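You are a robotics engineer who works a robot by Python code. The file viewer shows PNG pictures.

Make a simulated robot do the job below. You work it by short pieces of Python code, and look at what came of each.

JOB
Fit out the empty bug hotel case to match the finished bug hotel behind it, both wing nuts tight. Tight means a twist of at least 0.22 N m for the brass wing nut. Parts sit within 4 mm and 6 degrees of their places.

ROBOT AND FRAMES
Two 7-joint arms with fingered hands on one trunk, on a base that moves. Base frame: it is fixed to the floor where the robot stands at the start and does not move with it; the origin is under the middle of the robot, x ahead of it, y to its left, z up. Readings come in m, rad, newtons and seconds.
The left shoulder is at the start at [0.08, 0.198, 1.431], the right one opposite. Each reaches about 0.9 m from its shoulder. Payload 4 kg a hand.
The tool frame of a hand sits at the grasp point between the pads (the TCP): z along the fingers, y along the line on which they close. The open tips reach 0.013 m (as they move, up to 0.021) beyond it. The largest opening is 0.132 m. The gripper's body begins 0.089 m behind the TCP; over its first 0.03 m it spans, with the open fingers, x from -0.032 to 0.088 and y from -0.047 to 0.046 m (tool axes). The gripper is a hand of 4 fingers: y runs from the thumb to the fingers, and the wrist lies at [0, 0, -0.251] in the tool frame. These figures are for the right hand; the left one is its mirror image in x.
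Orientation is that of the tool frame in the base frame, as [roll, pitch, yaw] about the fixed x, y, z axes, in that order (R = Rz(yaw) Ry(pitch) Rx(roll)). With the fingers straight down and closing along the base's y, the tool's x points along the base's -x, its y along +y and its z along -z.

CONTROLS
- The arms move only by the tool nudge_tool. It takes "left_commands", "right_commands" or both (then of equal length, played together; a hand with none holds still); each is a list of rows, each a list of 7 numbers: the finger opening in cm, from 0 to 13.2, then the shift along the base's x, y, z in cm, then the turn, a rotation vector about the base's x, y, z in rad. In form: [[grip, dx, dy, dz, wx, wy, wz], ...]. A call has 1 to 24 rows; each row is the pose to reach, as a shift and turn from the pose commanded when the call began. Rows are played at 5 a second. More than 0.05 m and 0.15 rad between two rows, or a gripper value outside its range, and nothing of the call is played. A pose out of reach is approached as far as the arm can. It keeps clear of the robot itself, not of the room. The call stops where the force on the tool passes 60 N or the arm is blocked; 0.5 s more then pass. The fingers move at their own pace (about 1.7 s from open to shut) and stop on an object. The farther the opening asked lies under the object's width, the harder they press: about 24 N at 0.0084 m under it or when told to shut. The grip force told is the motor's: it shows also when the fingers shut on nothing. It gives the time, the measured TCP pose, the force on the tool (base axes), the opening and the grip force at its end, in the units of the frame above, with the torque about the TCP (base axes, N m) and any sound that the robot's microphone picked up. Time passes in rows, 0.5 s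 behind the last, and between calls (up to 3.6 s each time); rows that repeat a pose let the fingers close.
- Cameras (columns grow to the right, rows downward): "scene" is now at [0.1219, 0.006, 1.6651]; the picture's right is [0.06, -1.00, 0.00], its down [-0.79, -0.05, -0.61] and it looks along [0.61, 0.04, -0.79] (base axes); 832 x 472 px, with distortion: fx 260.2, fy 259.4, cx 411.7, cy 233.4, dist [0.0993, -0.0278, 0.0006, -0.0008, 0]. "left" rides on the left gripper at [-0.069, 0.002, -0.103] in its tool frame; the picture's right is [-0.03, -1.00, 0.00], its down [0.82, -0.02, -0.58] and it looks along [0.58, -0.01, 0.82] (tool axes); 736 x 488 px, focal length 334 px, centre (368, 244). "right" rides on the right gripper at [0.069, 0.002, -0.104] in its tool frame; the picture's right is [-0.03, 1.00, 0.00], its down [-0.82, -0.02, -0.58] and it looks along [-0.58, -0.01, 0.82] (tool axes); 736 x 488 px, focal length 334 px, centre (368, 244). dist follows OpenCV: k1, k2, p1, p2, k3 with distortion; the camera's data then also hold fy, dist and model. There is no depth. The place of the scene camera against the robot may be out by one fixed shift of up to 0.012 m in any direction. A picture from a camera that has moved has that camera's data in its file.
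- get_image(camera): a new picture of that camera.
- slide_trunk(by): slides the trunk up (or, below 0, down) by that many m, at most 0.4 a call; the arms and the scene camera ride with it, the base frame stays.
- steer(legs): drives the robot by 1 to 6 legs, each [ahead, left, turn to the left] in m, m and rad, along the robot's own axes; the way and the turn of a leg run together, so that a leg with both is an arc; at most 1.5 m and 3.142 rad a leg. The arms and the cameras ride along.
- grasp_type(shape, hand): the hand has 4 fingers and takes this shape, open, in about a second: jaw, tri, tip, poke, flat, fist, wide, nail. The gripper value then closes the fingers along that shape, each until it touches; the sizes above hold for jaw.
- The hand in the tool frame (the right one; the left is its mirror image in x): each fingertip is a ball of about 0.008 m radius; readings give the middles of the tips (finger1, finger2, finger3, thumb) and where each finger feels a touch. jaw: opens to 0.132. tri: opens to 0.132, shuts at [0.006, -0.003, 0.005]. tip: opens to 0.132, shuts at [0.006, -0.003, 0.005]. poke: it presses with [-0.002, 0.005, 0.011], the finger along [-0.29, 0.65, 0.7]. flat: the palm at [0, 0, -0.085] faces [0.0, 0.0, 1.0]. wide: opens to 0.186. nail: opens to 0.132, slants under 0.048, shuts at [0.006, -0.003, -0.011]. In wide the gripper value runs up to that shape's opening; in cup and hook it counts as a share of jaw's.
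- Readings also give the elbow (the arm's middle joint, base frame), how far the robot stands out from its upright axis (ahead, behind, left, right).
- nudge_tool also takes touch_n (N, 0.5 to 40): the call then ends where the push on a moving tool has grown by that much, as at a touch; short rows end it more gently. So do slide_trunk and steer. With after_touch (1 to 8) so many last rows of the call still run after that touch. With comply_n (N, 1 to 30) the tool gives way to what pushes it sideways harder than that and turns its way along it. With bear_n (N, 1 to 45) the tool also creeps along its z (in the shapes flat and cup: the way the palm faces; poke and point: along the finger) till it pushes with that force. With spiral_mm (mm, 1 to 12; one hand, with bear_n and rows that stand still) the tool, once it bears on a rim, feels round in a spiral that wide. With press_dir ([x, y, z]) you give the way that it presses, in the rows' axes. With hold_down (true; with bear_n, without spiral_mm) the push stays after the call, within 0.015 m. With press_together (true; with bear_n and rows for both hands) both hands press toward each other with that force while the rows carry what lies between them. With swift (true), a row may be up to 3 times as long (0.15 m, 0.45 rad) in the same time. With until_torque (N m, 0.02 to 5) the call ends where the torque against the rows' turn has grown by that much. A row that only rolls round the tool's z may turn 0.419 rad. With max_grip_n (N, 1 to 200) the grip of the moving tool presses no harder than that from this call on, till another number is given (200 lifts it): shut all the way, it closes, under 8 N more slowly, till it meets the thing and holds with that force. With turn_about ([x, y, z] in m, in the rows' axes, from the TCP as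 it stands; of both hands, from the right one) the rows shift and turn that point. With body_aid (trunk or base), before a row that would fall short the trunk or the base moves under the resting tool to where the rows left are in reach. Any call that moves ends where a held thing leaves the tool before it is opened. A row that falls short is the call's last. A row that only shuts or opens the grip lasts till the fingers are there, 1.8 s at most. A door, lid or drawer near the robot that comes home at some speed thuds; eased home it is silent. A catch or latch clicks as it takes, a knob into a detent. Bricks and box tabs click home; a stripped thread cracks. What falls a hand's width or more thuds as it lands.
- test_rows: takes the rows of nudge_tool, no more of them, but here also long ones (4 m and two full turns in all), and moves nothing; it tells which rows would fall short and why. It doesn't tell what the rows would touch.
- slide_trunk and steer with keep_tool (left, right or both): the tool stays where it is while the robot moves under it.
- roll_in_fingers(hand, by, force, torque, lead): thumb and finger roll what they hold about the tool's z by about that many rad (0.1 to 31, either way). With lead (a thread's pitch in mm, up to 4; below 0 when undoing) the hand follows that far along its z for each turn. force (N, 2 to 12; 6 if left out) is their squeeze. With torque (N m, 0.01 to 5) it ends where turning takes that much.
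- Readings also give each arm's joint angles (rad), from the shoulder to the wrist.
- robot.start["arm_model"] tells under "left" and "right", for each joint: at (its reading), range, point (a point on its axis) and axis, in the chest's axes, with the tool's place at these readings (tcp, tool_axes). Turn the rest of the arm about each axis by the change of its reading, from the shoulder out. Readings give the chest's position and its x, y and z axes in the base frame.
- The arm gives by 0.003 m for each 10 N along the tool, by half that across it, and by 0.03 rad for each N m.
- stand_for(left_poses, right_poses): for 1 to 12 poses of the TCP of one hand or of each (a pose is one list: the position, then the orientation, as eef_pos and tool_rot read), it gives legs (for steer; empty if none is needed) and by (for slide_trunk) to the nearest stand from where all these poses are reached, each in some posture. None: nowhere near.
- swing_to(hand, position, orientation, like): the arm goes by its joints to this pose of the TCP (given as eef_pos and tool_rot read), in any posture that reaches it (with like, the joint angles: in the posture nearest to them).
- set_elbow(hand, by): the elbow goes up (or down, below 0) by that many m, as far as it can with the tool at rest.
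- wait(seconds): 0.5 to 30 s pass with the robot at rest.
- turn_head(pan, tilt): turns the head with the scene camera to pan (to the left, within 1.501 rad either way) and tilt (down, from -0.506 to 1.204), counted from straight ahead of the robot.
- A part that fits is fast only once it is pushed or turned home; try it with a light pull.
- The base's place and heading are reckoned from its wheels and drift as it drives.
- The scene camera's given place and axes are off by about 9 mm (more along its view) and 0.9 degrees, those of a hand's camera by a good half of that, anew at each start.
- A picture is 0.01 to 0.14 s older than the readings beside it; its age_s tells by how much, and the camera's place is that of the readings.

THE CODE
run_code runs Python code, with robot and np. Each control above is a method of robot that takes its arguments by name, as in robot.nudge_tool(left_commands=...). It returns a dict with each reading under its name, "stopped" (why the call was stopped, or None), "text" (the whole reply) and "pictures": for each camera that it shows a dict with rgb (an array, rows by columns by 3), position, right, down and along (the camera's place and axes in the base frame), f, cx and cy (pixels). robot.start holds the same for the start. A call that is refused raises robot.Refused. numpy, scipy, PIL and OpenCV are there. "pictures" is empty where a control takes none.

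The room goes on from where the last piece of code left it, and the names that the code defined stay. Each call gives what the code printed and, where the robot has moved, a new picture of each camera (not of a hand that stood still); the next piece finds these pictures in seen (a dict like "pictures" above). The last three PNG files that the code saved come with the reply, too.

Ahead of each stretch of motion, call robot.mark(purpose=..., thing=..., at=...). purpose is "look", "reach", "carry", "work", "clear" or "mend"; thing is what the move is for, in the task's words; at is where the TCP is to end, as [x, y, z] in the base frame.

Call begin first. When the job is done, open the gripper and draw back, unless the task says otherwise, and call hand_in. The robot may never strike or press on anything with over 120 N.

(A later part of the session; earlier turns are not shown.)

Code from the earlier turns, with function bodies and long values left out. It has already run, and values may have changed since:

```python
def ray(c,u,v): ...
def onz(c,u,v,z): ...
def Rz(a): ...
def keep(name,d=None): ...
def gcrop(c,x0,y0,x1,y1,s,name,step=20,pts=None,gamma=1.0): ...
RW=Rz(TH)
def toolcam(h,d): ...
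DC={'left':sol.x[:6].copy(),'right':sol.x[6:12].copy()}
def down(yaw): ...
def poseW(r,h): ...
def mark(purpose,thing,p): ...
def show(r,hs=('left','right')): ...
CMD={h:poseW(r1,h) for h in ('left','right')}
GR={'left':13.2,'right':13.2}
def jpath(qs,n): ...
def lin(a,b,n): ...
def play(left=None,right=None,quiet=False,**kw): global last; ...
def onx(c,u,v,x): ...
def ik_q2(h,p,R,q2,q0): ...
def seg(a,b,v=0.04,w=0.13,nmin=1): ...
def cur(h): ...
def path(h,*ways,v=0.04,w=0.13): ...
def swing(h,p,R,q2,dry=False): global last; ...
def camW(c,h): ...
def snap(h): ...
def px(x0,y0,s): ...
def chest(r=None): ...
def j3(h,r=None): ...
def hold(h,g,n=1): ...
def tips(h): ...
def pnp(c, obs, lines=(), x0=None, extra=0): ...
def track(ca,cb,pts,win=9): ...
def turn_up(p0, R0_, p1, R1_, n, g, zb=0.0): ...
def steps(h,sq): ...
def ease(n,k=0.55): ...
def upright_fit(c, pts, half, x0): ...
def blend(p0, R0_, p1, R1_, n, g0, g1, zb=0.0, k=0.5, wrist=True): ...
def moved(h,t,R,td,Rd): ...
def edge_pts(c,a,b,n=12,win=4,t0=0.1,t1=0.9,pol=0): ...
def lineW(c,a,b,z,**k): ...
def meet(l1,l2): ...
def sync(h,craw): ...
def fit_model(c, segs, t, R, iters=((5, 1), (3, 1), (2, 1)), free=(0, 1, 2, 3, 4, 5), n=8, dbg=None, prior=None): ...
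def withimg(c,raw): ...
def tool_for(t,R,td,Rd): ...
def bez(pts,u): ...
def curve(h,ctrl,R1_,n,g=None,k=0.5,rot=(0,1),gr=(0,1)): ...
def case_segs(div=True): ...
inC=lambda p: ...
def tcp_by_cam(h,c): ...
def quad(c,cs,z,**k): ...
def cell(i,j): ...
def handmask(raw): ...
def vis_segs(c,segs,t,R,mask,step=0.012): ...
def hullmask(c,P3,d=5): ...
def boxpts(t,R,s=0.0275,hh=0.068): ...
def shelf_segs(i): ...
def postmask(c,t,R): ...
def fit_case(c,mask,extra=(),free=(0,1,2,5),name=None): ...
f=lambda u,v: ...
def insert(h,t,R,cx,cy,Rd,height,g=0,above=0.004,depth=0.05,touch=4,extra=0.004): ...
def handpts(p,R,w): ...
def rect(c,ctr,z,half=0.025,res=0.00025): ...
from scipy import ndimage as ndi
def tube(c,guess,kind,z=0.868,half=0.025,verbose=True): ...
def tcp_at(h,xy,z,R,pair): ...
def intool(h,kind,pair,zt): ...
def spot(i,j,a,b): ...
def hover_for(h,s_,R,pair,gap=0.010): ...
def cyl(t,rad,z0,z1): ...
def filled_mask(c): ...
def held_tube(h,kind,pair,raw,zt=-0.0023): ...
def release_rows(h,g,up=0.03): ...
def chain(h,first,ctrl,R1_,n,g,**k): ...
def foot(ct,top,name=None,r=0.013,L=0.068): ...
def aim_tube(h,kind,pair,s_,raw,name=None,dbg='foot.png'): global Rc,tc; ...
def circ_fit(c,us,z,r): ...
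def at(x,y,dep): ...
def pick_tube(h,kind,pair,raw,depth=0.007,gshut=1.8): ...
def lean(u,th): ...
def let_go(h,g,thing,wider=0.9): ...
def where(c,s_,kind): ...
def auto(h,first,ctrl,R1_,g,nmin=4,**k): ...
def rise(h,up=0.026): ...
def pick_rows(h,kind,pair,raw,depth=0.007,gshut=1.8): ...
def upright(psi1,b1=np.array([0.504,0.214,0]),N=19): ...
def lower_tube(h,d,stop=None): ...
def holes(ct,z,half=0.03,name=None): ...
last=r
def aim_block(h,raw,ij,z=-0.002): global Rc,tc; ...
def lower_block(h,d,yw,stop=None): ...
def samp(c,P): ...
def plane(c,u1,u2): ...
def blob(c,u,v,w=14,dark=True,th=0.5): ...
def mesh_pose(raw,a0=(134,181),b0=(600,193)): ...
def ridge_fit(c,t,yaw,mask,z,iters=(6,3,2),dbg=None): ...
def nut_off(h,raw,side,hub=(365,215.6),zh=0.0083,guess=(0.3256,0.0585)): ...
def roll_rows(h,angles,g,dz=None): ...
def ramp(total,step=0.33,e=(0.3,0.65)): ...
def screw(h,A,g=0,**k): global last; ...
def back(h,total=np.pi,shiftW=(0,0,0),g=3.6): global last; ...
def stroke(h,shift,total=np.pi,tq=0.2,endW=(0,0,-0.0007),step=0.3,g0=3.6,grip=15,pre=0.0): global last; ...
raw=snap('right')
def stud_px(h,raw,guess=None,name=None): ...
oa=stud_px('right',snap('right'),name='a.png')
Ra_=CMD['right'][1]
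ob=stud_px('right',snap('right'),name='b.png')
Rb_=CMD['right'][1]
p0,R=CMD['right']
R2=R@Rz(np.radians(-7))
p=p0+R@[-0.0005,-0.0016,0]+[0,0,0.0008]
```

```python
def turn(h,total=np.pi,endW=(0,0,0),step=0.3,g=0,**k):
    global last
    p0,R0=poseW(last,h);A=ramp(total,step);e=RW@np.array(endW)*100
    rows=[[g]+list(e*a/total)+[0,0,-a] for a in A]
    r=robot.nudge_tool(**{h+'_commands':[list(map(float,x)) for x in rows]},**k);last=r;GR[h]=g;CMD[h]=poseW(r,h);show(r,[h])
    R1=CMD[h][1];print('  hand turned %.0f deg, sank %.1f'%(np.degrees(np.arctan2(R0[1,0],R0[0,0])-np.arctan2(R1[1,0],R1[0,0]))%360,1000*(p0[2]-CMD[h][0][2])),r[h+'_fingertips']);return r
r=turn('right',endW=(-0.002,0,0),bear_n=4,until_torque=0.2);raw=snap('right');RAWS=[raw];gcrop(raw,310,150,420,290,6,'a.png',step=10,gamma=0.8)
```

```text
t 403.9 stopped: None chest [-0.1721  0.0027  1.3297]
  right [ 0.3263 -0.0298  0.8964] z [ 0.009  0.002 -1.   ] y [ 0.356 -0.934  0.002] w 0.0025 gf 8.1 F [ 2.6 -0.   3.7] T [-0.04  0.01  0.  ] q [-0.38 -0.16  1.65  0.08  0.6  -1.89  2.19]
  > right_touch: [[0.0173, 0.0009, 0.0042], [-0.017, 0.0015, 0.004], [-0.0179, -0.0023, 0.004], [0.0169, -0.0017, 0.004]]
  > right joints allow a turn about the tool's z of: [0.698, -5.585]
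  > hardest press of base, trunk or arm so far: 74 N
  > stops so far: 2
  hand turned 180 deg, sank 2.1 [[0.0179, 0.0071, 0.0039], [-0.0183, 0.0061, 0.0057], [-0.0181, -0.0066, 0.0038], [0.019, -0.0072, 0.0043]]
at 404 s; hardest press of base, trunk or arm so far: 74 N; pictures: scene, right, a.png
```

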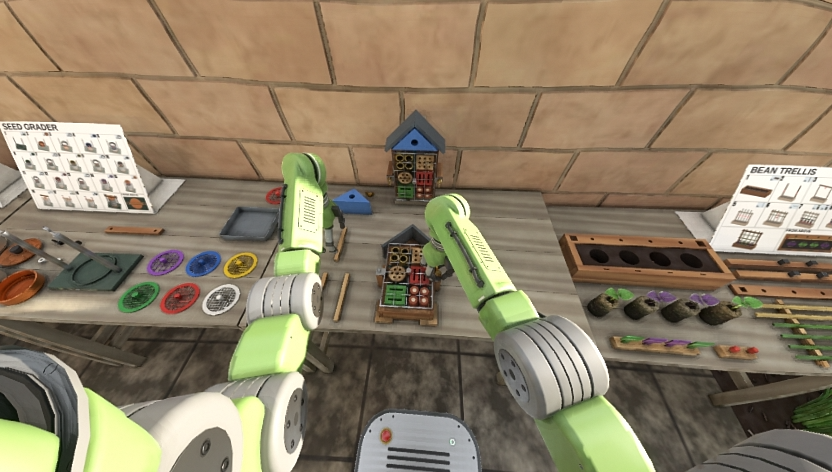

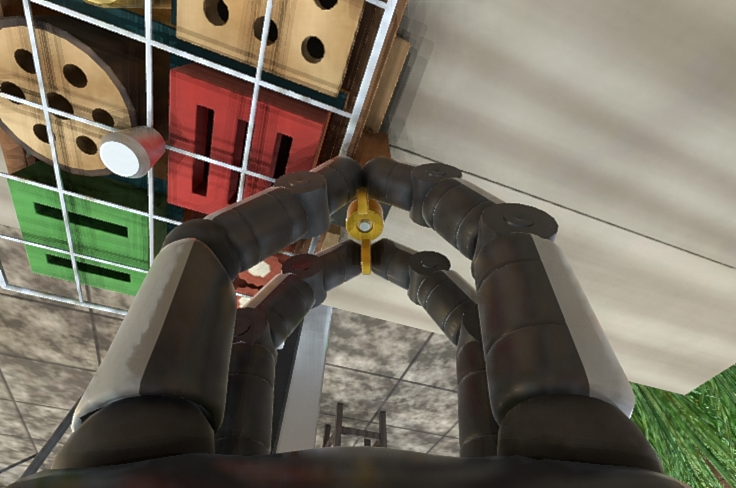

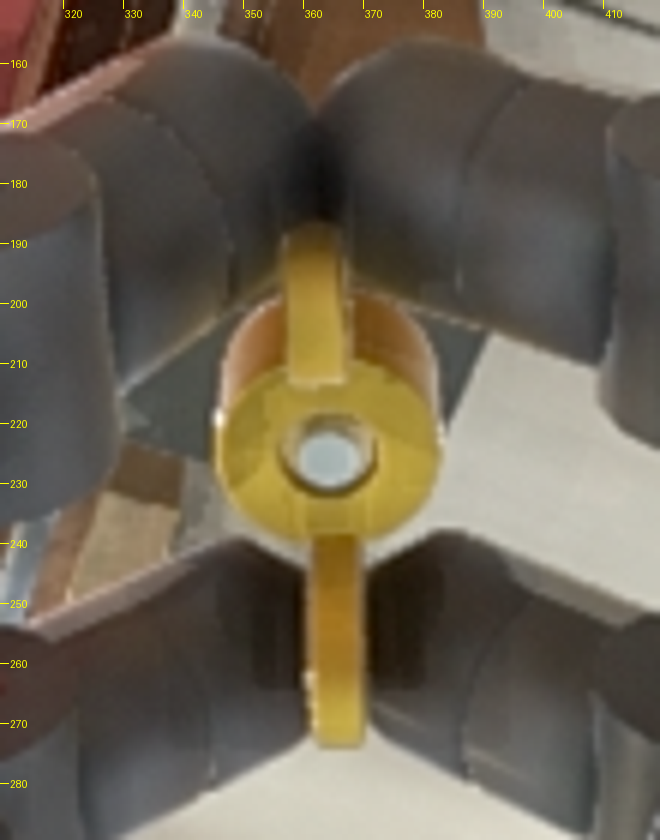

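```python
def wing_angle(h,raw,o):
    ct=withimg(toolcam(h,DC[h]),raw);z=poseW(last,h)[0][2]-0.893-0.006;im,g=rect(ct,[o[0],o[1],0],z,0.024,0.0003)
    m=((im[...,0]-im[...,2])/(im[...,0]+10)>0.5)&(im[...,1]>0.55*im[...,0]);X,Y=np.meshgrid(g,g,indexing='ij');rr=np.hypot(X,Y);k=m&(rr>0.0125)&(rr<0.0175)
    a=np.arctan2(Y[k],X[k]);an=np.angle(np.exp(2j*a).sum())/2;print('  wings at %.0f deg'%np.degrees(an),k.sum());return an
def cycle(h,backW,endW,tq=0.2,total=np.pi,ztcp=None,ctr=(-0.0008,0.0),gl=0.5,step=0.3):
    back(h,shiftW=backW);raw=snap(h);RAWS.append(raw);o=stud_px(h,raw,name='b.png');assert o is not None and np.linalg.norm(o)<0.007
    an=wing_angle(h,raw,o);assert abs(an)<0.5
    global last
    p0,R0=poseW(last,h);dz=0 if ztcp is None else ztcp-p0[2];sh=(RW@(R0@np.r_[o-ctr,0]))*100+[0,0,dz*100];A=ramp(total-an,step);e=RW@np.array(endW)*100;an=float(np.clip(an,-0.14,0.14))
    rows=[[gl]+list(sh)+[0,0,-an]]*2+[[gl]+list(sh+e*a/total)+[0,0,-an-a] for a in A]
    r=robot.nudge_tool(**{h+'_commands':[list(map(float,x)) for x in rows]},until_torque=tq,max_grip_n=20);last=r;GR[h]=gl;CMD[h]=poseW(r,h);show(r,[h])
    R1=CMD[h][1];print('  hand turned %.0f deg'%(np.degrees(np.arctan2(R0[1,0],R0[0,0])-np.arctan2(R1[1,0],R1[0,0]))%360),r[h+'_fingertips'])
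    raw=snap(h);RAWS.append(raw);gcrop(raw,310,150,420,290,6,'a.png',step=10,gamma=0.8);return r
r=cycle('right',(0.002,0,0.001),(-0.003,0,-0.0004),ztcp=0.8975)
```

```text
back: touch [[0.0138, 0.0241, 0.0144], [-0.0206, 0.0253, 0.014], None, None] [ 0.3255 -0.0277  0.8968]
  stud in hand [-1.5  1.4] 4.9 z 0.0038
  wings at -0 deg 553
t 411.3 stopped: None chest [-0.1725  0.0028  1.331 ]
  right [ 0.3224 -0.0294  0.8964] z [ 0.004  0.006 -1.   ] y [ 0.359 -0.933 -0.005] w 0.0069 gf 6.4 F [2.1 0.  1.7] T [ 0.06 -0.02  0.04] q [-0.38 -0.15  1.68  0.02  0.6  -1.87  2.17]
  > right_touch: [[0.0186, 0.0, 0.0029], [-0.0149, 0.0062, 0.0034], -, [0.0181, -0.0069, 0.0079]]
  > right joints allow a turn about the tool's z of: [0.698, -5.76]
  > hardest press of base, trunk or arm so far: 74 N
  > stops so far: 2
  hand turned 180 deg [[0.0175, 0.0056, 0.0028], [-0.0181, 0.0101, 0.0043], [-0.0178, -0.0061, 0.0023], [0.0173, -0.0103, 0.0053]]
at 411 s; hardest press of base, trunk or arm so far: 74 N; pictures: scene, right, b.png, a.png
```

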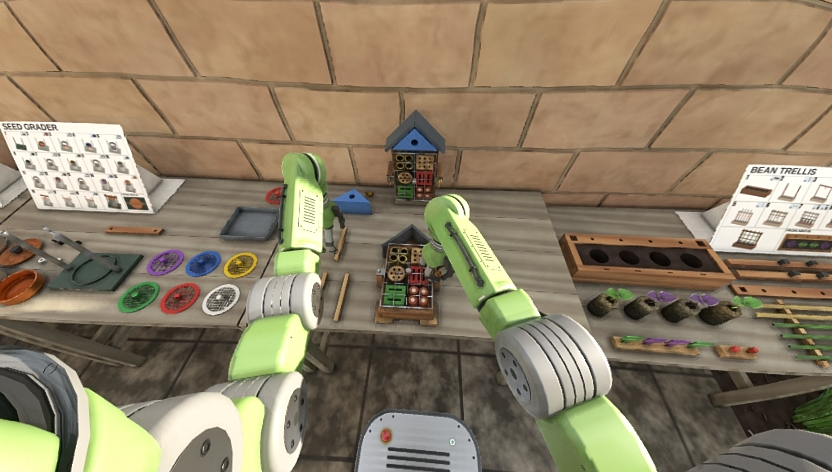

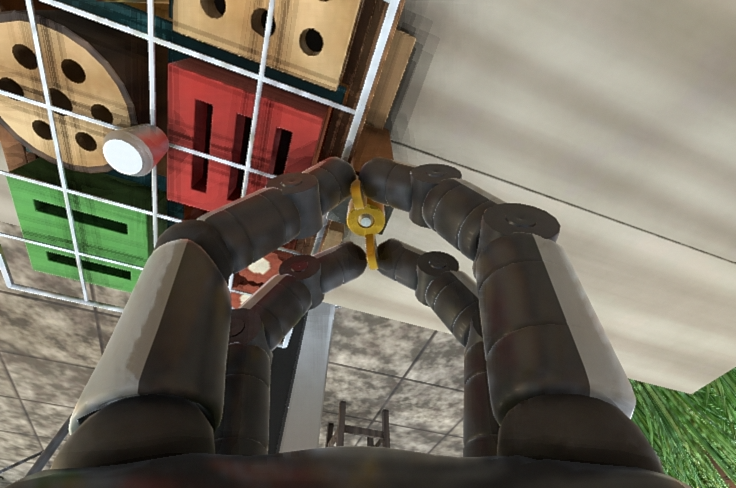

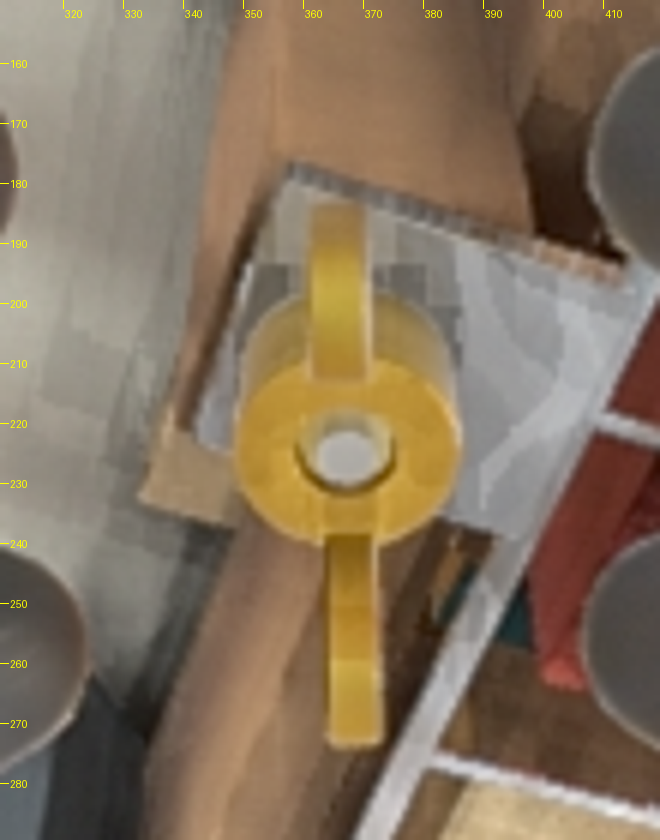

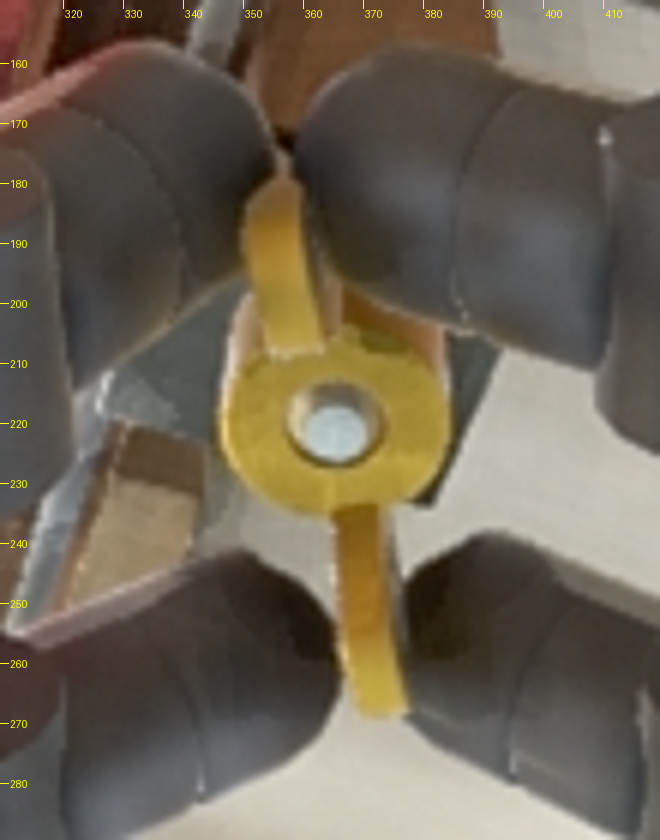

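```python
def back(h,total=np.pi,shiftW=(0,0,0),g=3.6,ztcp=0.9003):
    global last
    B=ramp(total,0.40,e=(0.6,));s=RW@np.array([shiftW[0],shiftW[1],0])*100;up=np.array([0,0,(ztcp-poseW(last,h)[0][2])*100])
    rows=[[g,0,0,0,0,0,0]]+[[g]+list(up+s*a/total)+[0,0,a] for a in B]
    r=robot.nudge_tool(**{h+'_commands':[list(map(float,x)) for x in rows]});last=r;GR[h]=g;CMD[h]=poseW(r,h);print('  back: touch',r.get(h+'_touch'),CMD[h][0]);return r
for i in range(2):
    r=cycle('right',(0.003,0,0),(-0.0025,0,0),ztcp=0.8995,tq=0.18)
    if r['stopped'] or abs(r['right_wrist_torque'][2])>0.12: break
```

```text
Traceback (most recent call last):
  File "code210", line 7, in <module>
    r=cycle('right',(0.003,0,0),(-0.0025,0,0),ztcp=0.8995,tq=0.18)
  File "code209", line 6, in cycle
    back(h,shiftW=backW);raw=snap(h);RAWS.append(raw);o=stud_px(h,raw,name='b.png');assert o is not None and np.linalg.norm(o)<0.007
    ~~~~^^^^^^^^^^^^^^^^
  File "code210", line 5, in back
    r=robot.nudge_tool(**{h+'_commands':[list(map(float,x)) for x in rows]});last=r;GR[h]=g;CMD[h]=poseW(r,h);print('  back: touch',r.get(h+'_touch'),CMD[h][0]);return r
Refused: row 2 steps farther than a row can; nothing moved
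at 411 s; hardest press of base, trunk or arm so far: 74 N; pictures: scene
```

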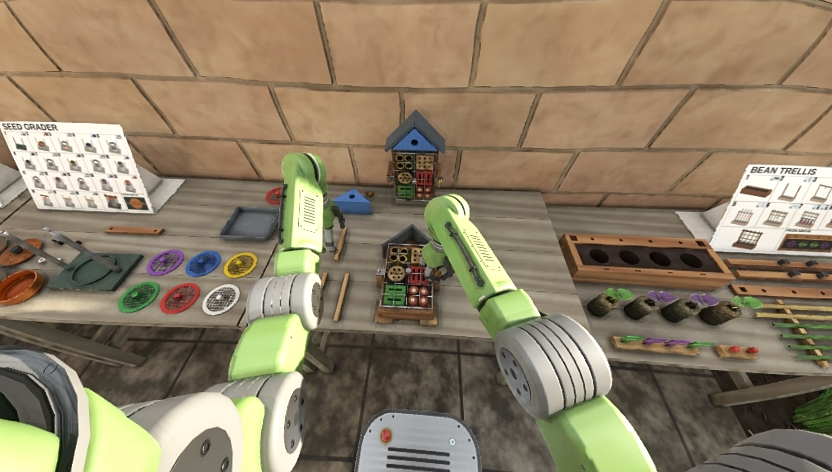

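```python
def back(h,total=np.pi,shiftW=(0,0,0),g=3.6,ztcp=0.9003):
    global last
    B=ramp(total,0.40,e=(0.6,));s=RW@np.array([shiftW[0],shiftW[1],0])*100;up=np.array([0,0,(ztcp-poseW(last,h)[0][2])*100])
    rows=[[g,0,0,0,0,0,0],[g]+list(up)+[0,0,0]]+[[g]+list(up+s*a/total)+[0,0,a] for a in B]
    r=robot.nudge_tool(**{h+'_commands':[list(map(float,x)) for x in rows]});last=r;GR[h]=g;CMD[h]=poseW(r,h);print('  back: touch',r.get(h+'_touch'),CMD[h][0]);return r
for i in range(2):
    r=cycle('right',(0.003,0,0),(-0.0025,0,0),ztcp=0.8995,tq=0.18)
    if r['stopped'] or abs(r['right_wrist_torque'][2])>0.12: break
```

```text
back: touch None [ 0.3268 -0.0291  0.8993]
  stud in hand [0.  0.9] 5.7 z 0.0063
  wings at -9 deg 513
t 419.5 stopped: None chest [-0.1722  0.004   1.3294]
  right [ 0.323  -0.0281  0.9002] z [ 0.012 -0.002 -1.   ] y [ 0.336 -0.942  0.006] w 0.0074 gf 7.0 F [ 3.6 -1.4  0.9] T [ 0.01 -0.04  0.  ] q [-0.39 -0.16  1.69  0.03  0.59 -1.88  2.21]
  > right_touch: [[0.0173, 0.0, 0.003], [-0.0147, 0.0057, 0.0037], [-0.0161, 0.0019, 0.0025], [0.0186, -0.0048, 0.0043]]
  > right joints allow a turn about the tool's z of: [0.698, -5.76]
  > hardest press of base, trunk or arm so far: 74 N
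  > stops so far: 2
  hand turned 182 deg [[0.0177, 0.0062, 0.0023], [-0.0174, 0.0111, 0.0041], [-0.0174, -0.004, 0.0015], [0.0176, -0.0092, 0.0054]]
  back: touch None [ 0.3247 -0.0269  0.8995]
  stud in hand [-1.  -0.1] 6.1 z 0.0065
  wings at -8 deg 523
t 426.8 stopped: None chest [-0.1716  0.0022  1.33  ]
  right [ 0.3249 -0.0273  0.9   ] z [ 0.007  0.003 -1.   ] y [ 0.342 -0.94  -0.001] w 0.009 gf 11.5 F [ 7.4 -1.3  0. ] T [-0.   -0.05  0.01] q [-0.39 -0.15  1.69  0.02  0.6  -1.87  2.2 ]
  > right_touch: [-, [-0.0166, 0.0053, 0.0044], [-0.0172, 0.002, 0.0012], -]
  > right joints allow a turn about the tool's z of: [0.698, -5.76]
  > hardest press of base, trunk or arm so far: 74 N
  > stops so far: 2
  hand turned 180 deg [[0.0179, 0.0047, 0.0022], [-0.0176, 0.0115, 0.0043], [-0.0176, -0.0049, 0.0018], [0.0189, -0.0081, 0.0032]]
at 427 s; hardest press of base, trunk or arm so far: 74 N; pictures: scene, b.png, a.png
```

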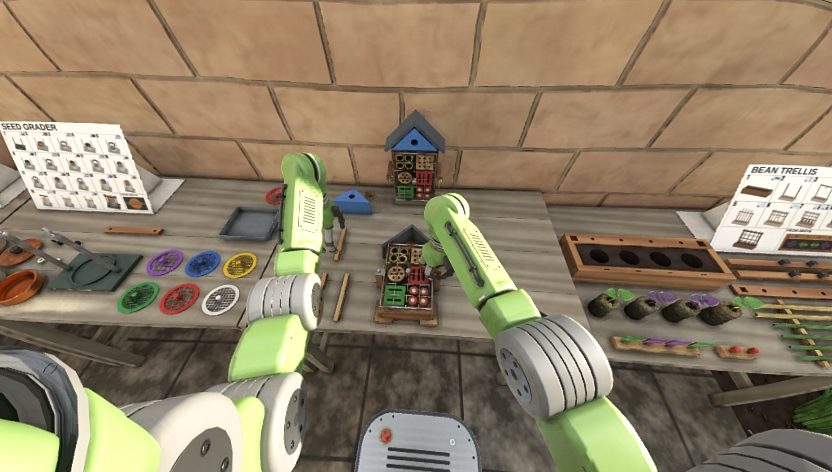

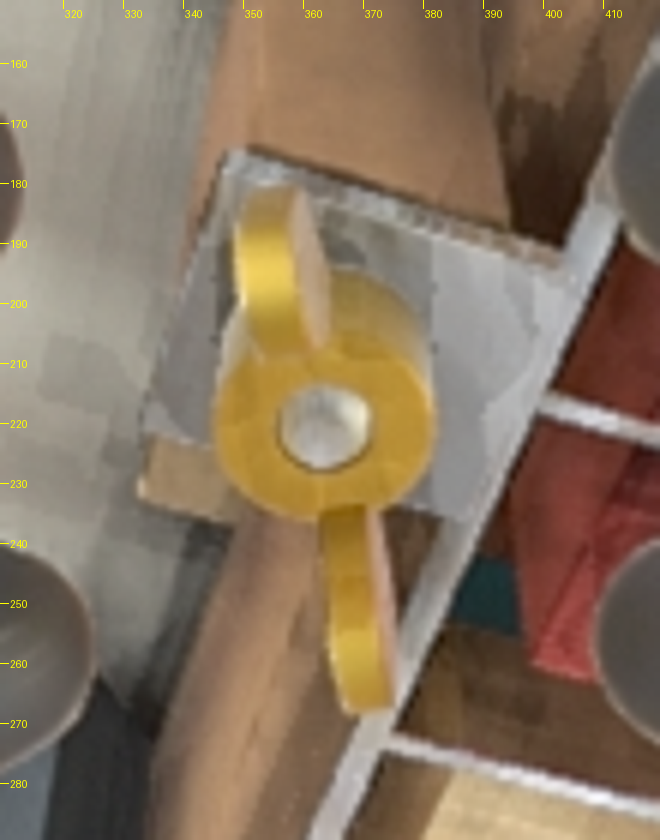

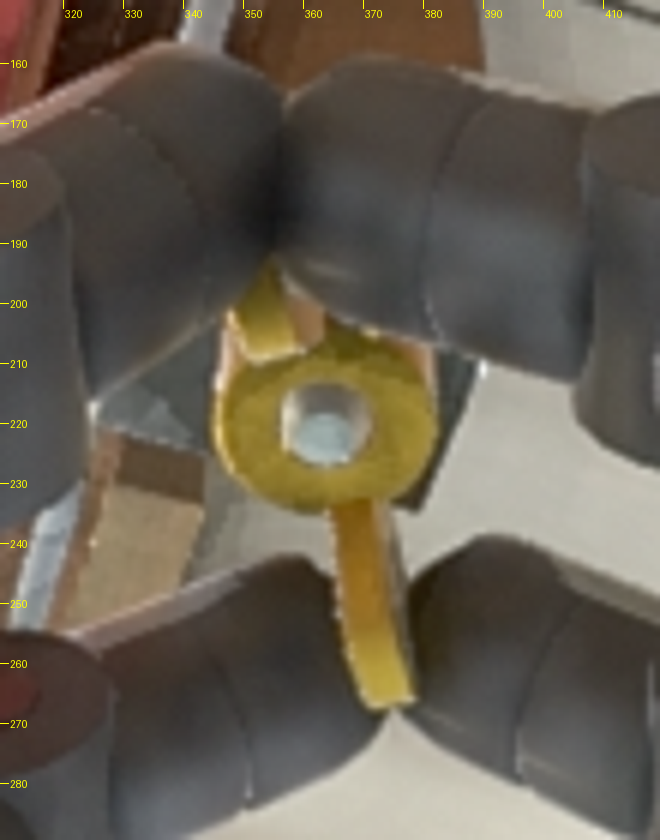

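```python
r=cycle('right',(0.002,0,0),(-0.003,0,0),ztcp=0.899,tq=0.2,ctr=(0.0,0.0),step=0.2);print(r['right_wrist_torque'],r['right_force'])
```

```text
back: touch None [ 0.3243 -0.0281  0.8995]
  stud in hand [-0.3  0.7] 6.1 z 0.0065
  wings at -11 deg 512
t 435.5 stopped: stopped in row 21 (right hand): the held thing left the tool; the commanded pose is now the measured one chest [-0.172   0.0033  1.3304]
  right [ 0.3231 -0.0277  0.8976] z [ 0.001  0.001 -1.   ] y [ 0.439 -0.899 -0.001] w 0.0047 gf 0.1 F [ 0.7 -0.6  0. ] T [-0.04 -0.03  0.  ] q [-0.39 -0.15  1.67  0.04  0.6  -1.89  2.1 ]
  > right_touch: [-, -, -, [0.0117, -0.0138, -0.0009]]
  > right joints allow a turn about the tool's z of: [0.873, -5.76]
  > hardest press of base, trunk or arm so far: 74 N
  > stops so far: 2
  > stopped in row 21 (right hand): the held thing left the tool; the commanded pose is now the measured one
  hand turned 174 deg [[0.0178, 0.0101, 0.0052], [-0.0178, 0.0092, 0.0052], [-0.0177, -0.0117, 0.0049], [0.0194, -0.0103, 0.0045]]
[-0.03, -0.04, 0.0] [0.9, -0.4, 0.0]
at 436 s; hardest press of base, trunk or arm so far: 74 N; pictures: scene, right, b.png, a.png
```

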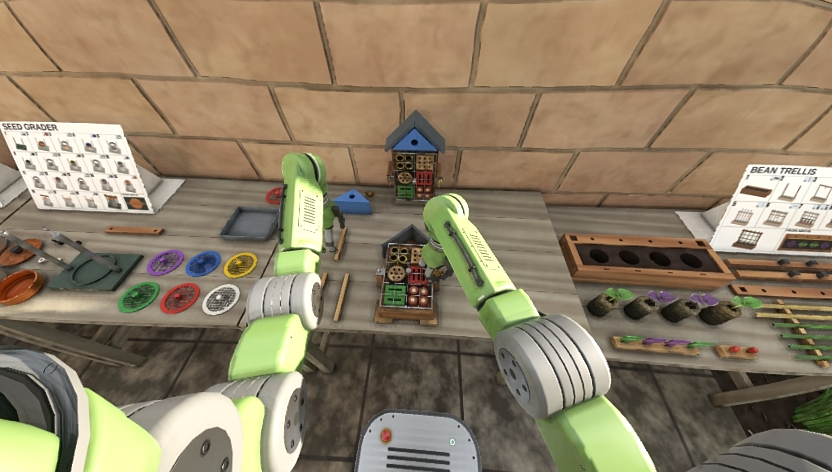

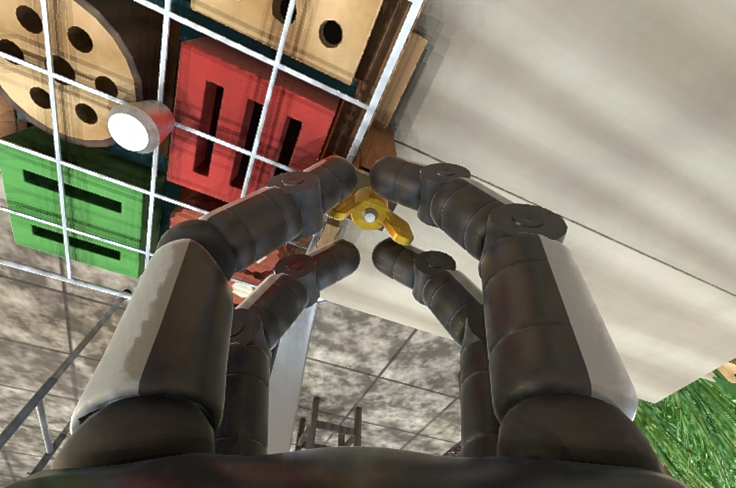

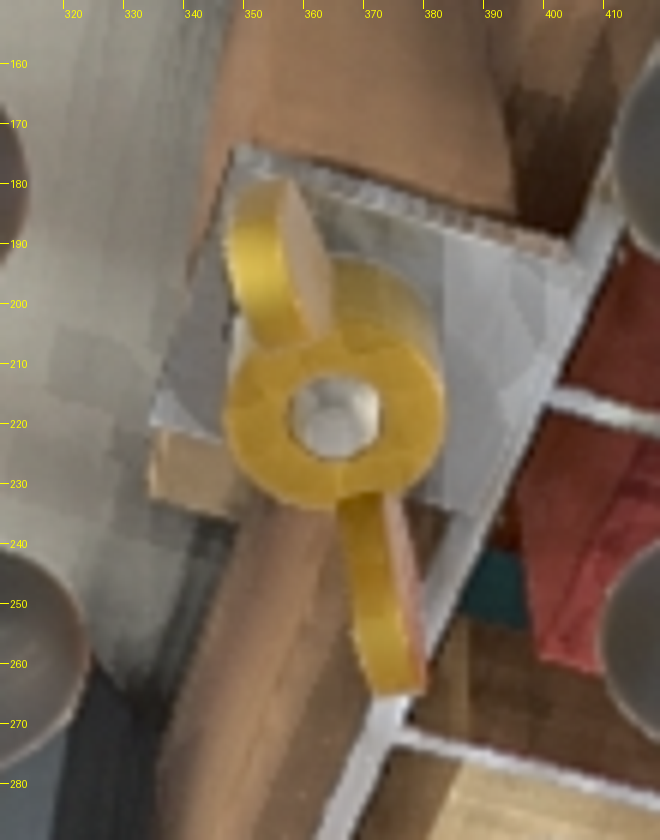

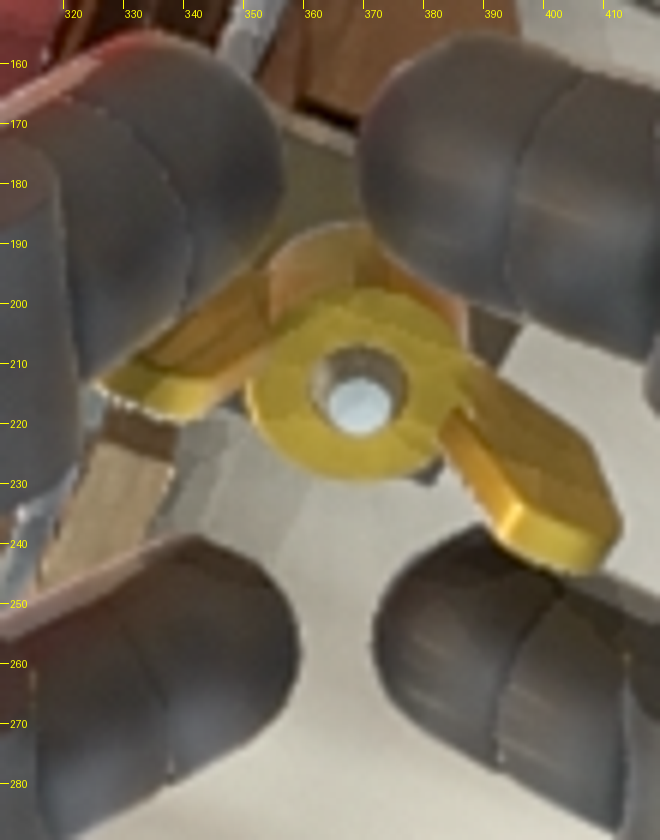

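```python
raw=RAWS[-1];keep('nutR_seated');c=camW(raw,'right');pt,Rt=tcp_by_cam('right',c);ct=withimg(toolcam('right',DC['right']),raw);print(pt)
tip=onz(c,369.3,216.8,0.893);print('tip',tip)
a_,b_=onz(c,404,241,0.9015),onz(c,335,216,0.9015);wa=np.arctan2(*(b_-a_)[1::-1]);print(a_,b_,(a_+b_)/2,np.degrees(wa))
n=np.array([-np.sin(wa),np.cos(wa),0]);n*=np.sign(n@(c['position']-tip))
for u in [(386,209.5),(407,223),(413,236),(408,240),(396,233),(386,219)]:
    o,dd=ray(c,*u);t=(n@(tip+0.00175*n-o))/(n@dd);P=o+t*dd;print(u,'r %.1f z %.4f'%(np.linalg.norm((P-tip)[:2])*1000,P[2]))
```

```text
[ 0.3211 -0.0268  0.8985]
tip [ 0.3232 -0.0282  0.893 ]
[ 0.3234 -0.0428  0.9015] [ 0.3228 -0.0144  0.9015] [ 0.3231 -0.0286  0.9015] 91.24036058659266
(386, 209.5) r 7.1 z 0.8851
(407, 223) r 16.3 z 0.8899
(413, 236) r 18.1 z 0.8986
(408, 240) r 15.4 z 0.9029
(396, 233) r 10.5 z 0.9010
(386, 219) r 6.8 z 0.8931
at 436 s; hardest press of base, trunk or arm so far: 74 N; pictures: none, as the robot has not moved
```

```python
p0,R0=CMD['right'];y0=np.degrees(np.arctan2(-R0[1,0],-R0[0,0]));tot=np.radians((56-y0)%360);print(y0,np.degrees(tot))
R1=down(np.radians(56));p1=tcp_at('right',(0.3250,-0.0290),0.9195,R1,'cam');dp=RW@(p1-p0)*100;B=ramp(tot,0.39,e=(0.6,))
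rows=[[0.5,0,0,0.9,0,0,0],[2.6,0,0,dp[2],0,0,0]]+[[2.6,0,0,dp[2],0,0,a] for a in B[:-1]]+[[2.6,0,0,dp[2],0,0,tot-0.1],[2.6,dp[0]*0.6,dp[1]*0.6,dp[2],0,0,tot],[2.6,dp[0],dp[1],dp[2],0,0,tot]]
mark('work','wing nut',p1-[0,0,0.021]);r=robot.nudge_tool(right_commands=[list(map(float,x)) for x in rows]);last=r;GR['right']=2.6;CMD['right']=poseW(r,'right');show(r,['right'])
raw=snap('right');gcrop(raw,300,110,430,250,7,'a.png',step=10,gamma=0.8)
```

```text
-153.98771610106064 209.98771610106064
t 439.0 stopped: None chest [-0.172   0.0035  1.3303]
  right [ 0.333  -0.0141  0.9203] z [-0.005 -0.005 -1.   ] y [-0.83   0.558  0.002] w 0.0255 gf 0.1 F [-0.2 -0.6 -1.4] T [0.03 0.01 0.04] q [-0.4  -0.06  1.28  0.58  0.82 -2.27 -1.33]
  > right joints allow a turn about the tool's z of: [4.363, -2.094]
  > hardest press of base, trunk or arm so far: 74 N
  > stops so far: 2
at 439 s; hardest press of base, trunk or arm so far: 74 N; pictures: scene, right, a.png
```

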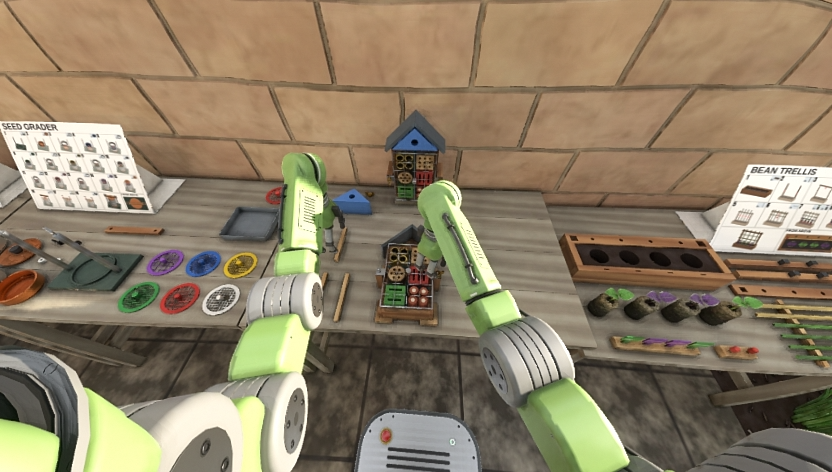

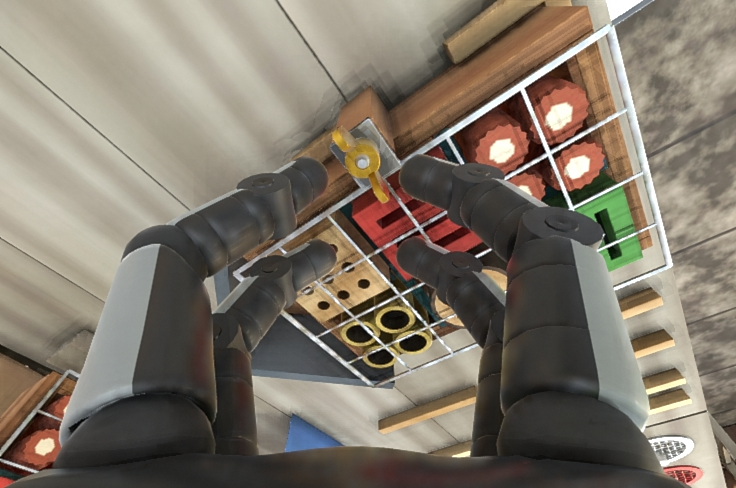

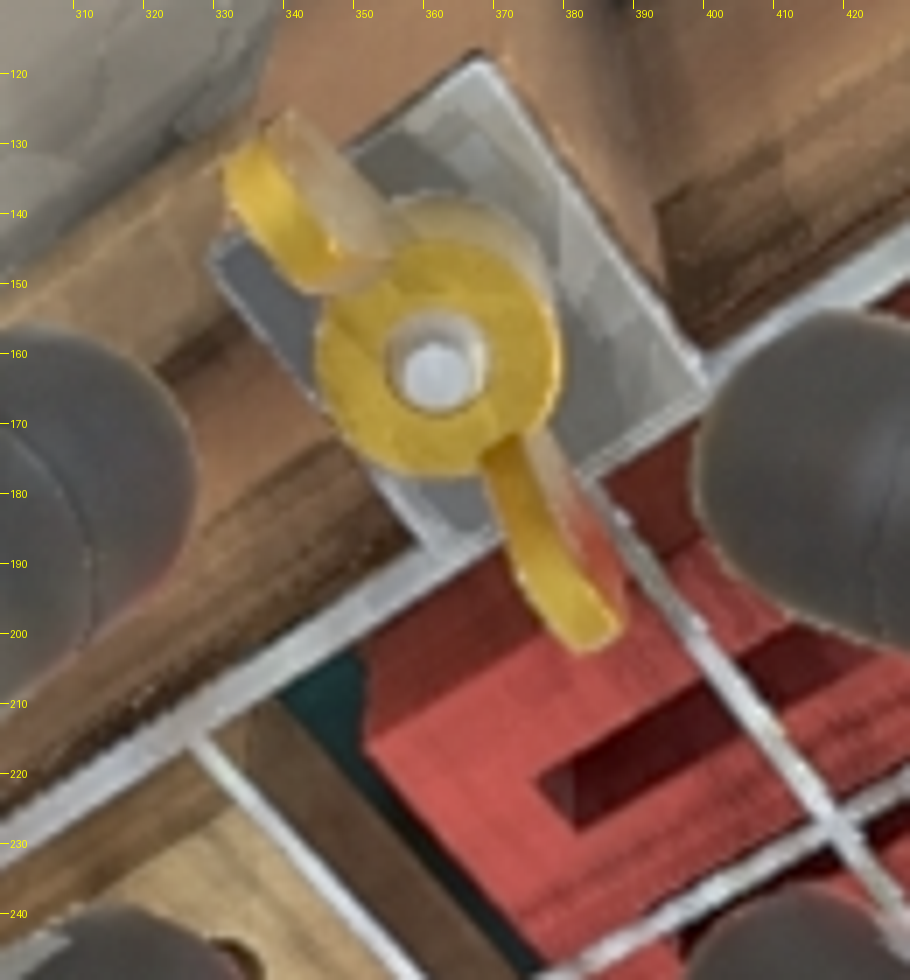

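```python
ct=withimg(toolcam('right',DC['right']),raw);p0,R=CMD['right'];o=onz(ct,361.7,163.3,p0[2]-0.893);print(o)
p=p0+R@[o[0]-0.018,o[1]-0.0003,0];p[2]=0.8983
r=play(right=[(p+[0,0,0.014],R,2.6),(p+[0,0,0.005],R,2.6),(p,R,2.6),(p,R,1.1),(p,R,1.1)],max_grip_n=24);print(r['right_fingertips'])
raw=snap('right');gcrop(raw,300,120,430,260,7,'a.png',step=10,gamma=0.8)
```

```text
[ 0.0151 -0.0008  0.0273]
  right off mm [ 1.2 -0.4  0.6] mrad [ 0. -0. -2.]
t 441.2 stopped: None chest [-0.1723  0.0035  1.3304]
  right [ 0.3368 -0.0127  0.8989] z [-0.005 -0.005 -1.   ] y [-0.829  0.56   0.002] w 0.0116 gf 5.1 F [ 0.1  0.8 -0.1] T [-0.05  0.    0.  ] q [-0.41 -0.03  1.2   0.59  0.78 -2.2  -1.37]
  > left_mean force: [0.22, 0.27, 0.07]
  > right_mean force: [0.01, 0.1, 0.38]
  > right_touch: [[0.019, 0.0077, 0.0065], -, -, [0.0199, -0.0064, 0.0056]]
  > right joints allow a turn about the tool's z of: [4.538, -1.745]
  > hardest press of base, trunk or arm so far: 74 N
  > stops so far: 2
[[0.0178, 0.0125, 0.0041], [-0.0179, 0.0056, 0.002], [-0.0177, -0.0068, 0.0022], [0.0184, -0.0116, 0.0046]]
at 441 s; hardest press of base, trunk or arm so far: 74 N; pictures: scene, right, a.png
```

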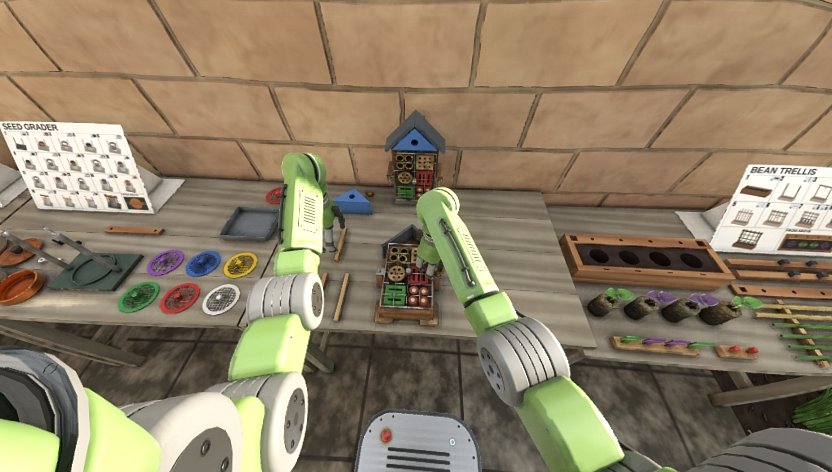

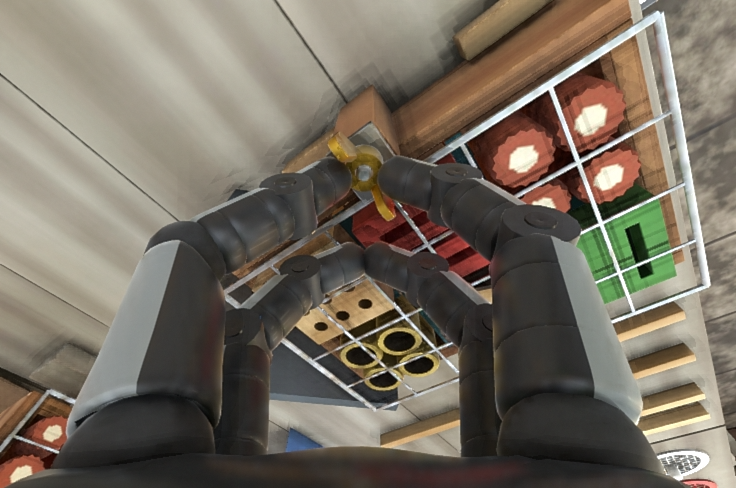

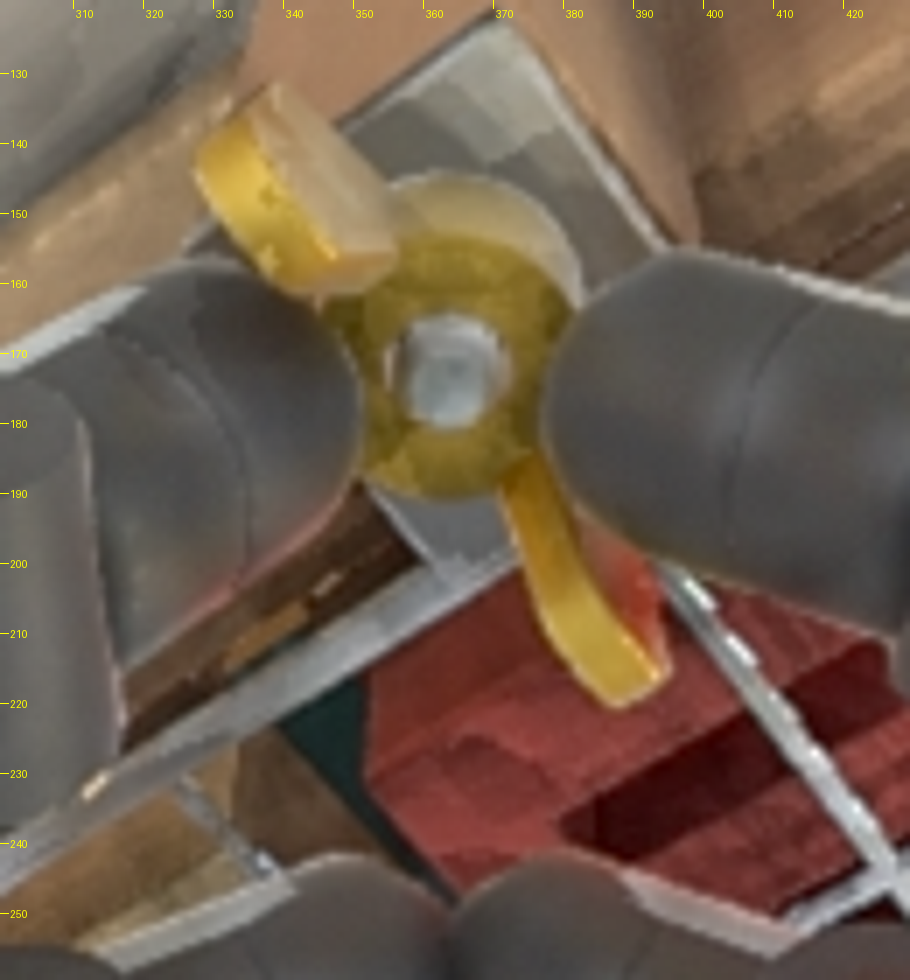

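```python
def twist(h,total,tq,piv,g,step=0.06):
    global last
    p0,R0=poseW(last,h);v=RW@(R0@np.array(piv));n=int(np.ceil(total/step));rows=[[g,0,0,0,0,0,-total*(i+1)/n] for i in range(n)]
    r=robot.nudge_tool(**{h+'_commands':rows},turn_about=list(map(float,v)),until_torque=tq);last=r;GR[h]=g;CMD[h]=poseW(r,h);show(r,[h]);R1=CMD[h][1]
    T=np.array(r[h+'_wrist_torque'])-np.cross(RW@(R1@np.array(piv)),r[h+'_force'])
    print('  hand turned %.1f deg; torque about the stud %.3f'%(np.degrees(np.arctan2(R0[1,0],R0[0,0])-np.arctan2(R1[1,0],R1[0,0]))%360,T[2]),r[h+'_fingertips'])
    for l in r['text'].split('\n'):
        if 'sound' in l or 'hear' in l or 'torque' in l: print('  >>',l)
    return r
r=twist('right',0.9,0.25,[0.0188,0.0005,0.005],1.1)
raw=snap('right');gcrop(raw,300,120,430,260,7,'a.png',step=10,gamma=0.8)
```

```text
t 446.4 stopped: stopped in row 16 (right hand): the torque grew by the amount asked; the commanded pose is now the measured one chest [-0.1726  0.0035  1.3304]
  right [ 0.3443 -0.0281  0.8982] z [-0.005 -0.007 -1.   ] y [-0.093  0.996 -0.007] w 0.011 gf 3.0 F [-2.2  0.   1.3] T [-0.01  0.02  0.2 ] q [-0.37 -0.04  1.31  0.44  0.72 -2.12 -0.57]
  > right_touch: [[0.0143, 0.0147, 0.005], -, -, [0.0223, -0.0108, 0.0057]]
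  > right joints allow a turn about the tool's z of: [3.665, -2.618]
  > hardest press of base, trunk or arm so far: 74 N
  > stops so far: 2
  > stopped in row 16 (right hand): the torque grew by the amount asked; the commanded pose is now the measured one
  hand turned 50.6 deg; torque about the stud 0.203 [[0.0178, 0.0163, 0.0045], [-0.0181, 0.0091, 0.0041], [-0.0179, -0.0087, 0.004], [0.017, -0.0133, 0.0052]]
  >> left_wrist_torque: [0.01, 0.0, -0.01]
  >> right_wrist_torque: [-0.02, 0.02, 0.2]
  >> stopped in row 16 (right hand): the torque grew by the amount asked; the commanded pose is now the measured one
at 446 s; hardest press of base, trunk or arm so far: 74 N; pictures: scene, right, a.png
```

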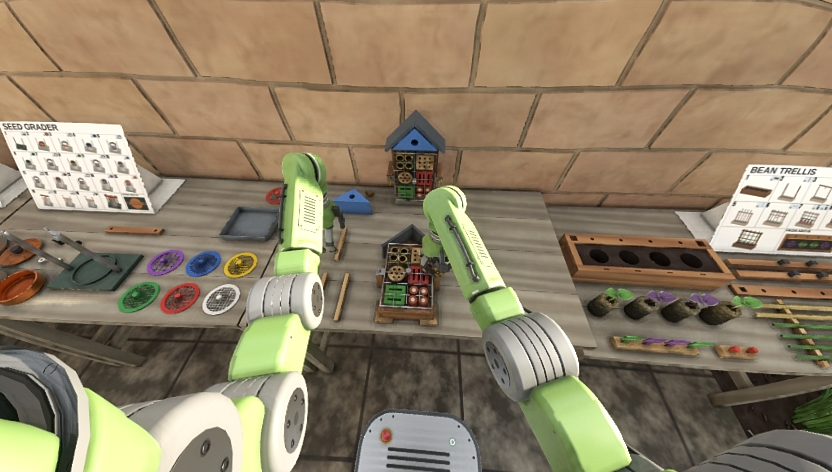

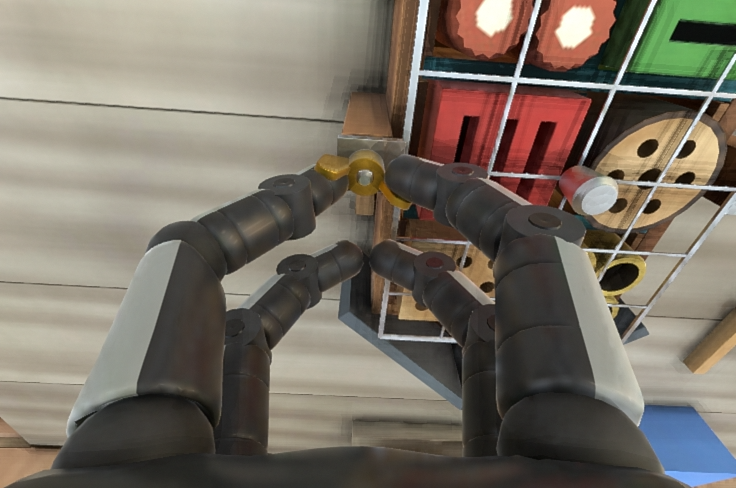

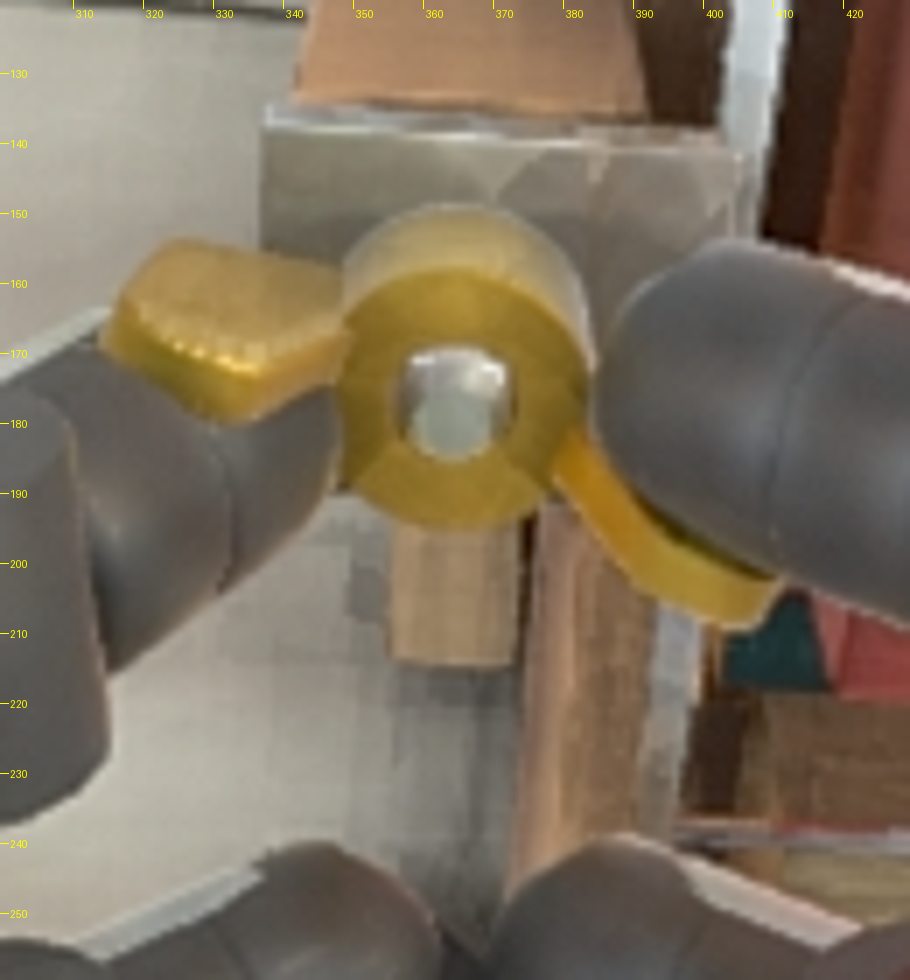

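```python
r=twist('right',0.6,0.13,[0.0185,0.0005,0.005],1.1,step=0.04)
raw=snap('right');gcrop(raw,300,120,430,260,7,'a.png',step=10,gamma=0.8)
```

```text
t 448.9 stopped: stopped in row 6 (right hand): the torque grew by the amount asked; the commanded pose is now the measured one chest [-0.1724  0.0034  1.3303]
  right [ 0.3435 -0.03    0.8983] z [-0.011 -0.005 -1.   ] y [ 0.115  0.993 -0.007] w 0.0106 gf 1.4 F [-1.7 -0.5  0.9] T [0.01 0.02 0.29] q [-0.37 -0.05  1.34  0.4   0.72 -2.1  -0.38]
  > right_touch: [[0.0144, 0.0139, 0.0044], -, -, [0.0213, -0.0117, 0.0058]]
  > right joints allow a turn about the tool's z of: [3.491, -2.793]
  > hardest press of base, trunk or arm so far: 74 N
  > stops so far: 2
  > stopped in row 6 (right hand): the torque grew by the amount asked; the commanded pose is now the measured one
  hand turned 12.0 deg; torque about the stud 0.276 [[0.0188, 0.0154, 0.0055], [-0.0184, 0.0113, 0.0059], [-0.0177, -0.0114, 0.0043], [0.0165, -0.0143, 0.0061]]
  >> left_wrist_torque: [0.01, 0.0, -0.06]
  >> right_wrist_torque: [0.0, 0.02, 0.29]
  >> stopped in row 6 (right hand): the torque grew by the amount asked; the commanded pose is now the measured one
at 449 s; hardest press of base, trunk or arm so far: 74 N; pictures: scene, right, a.png
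```

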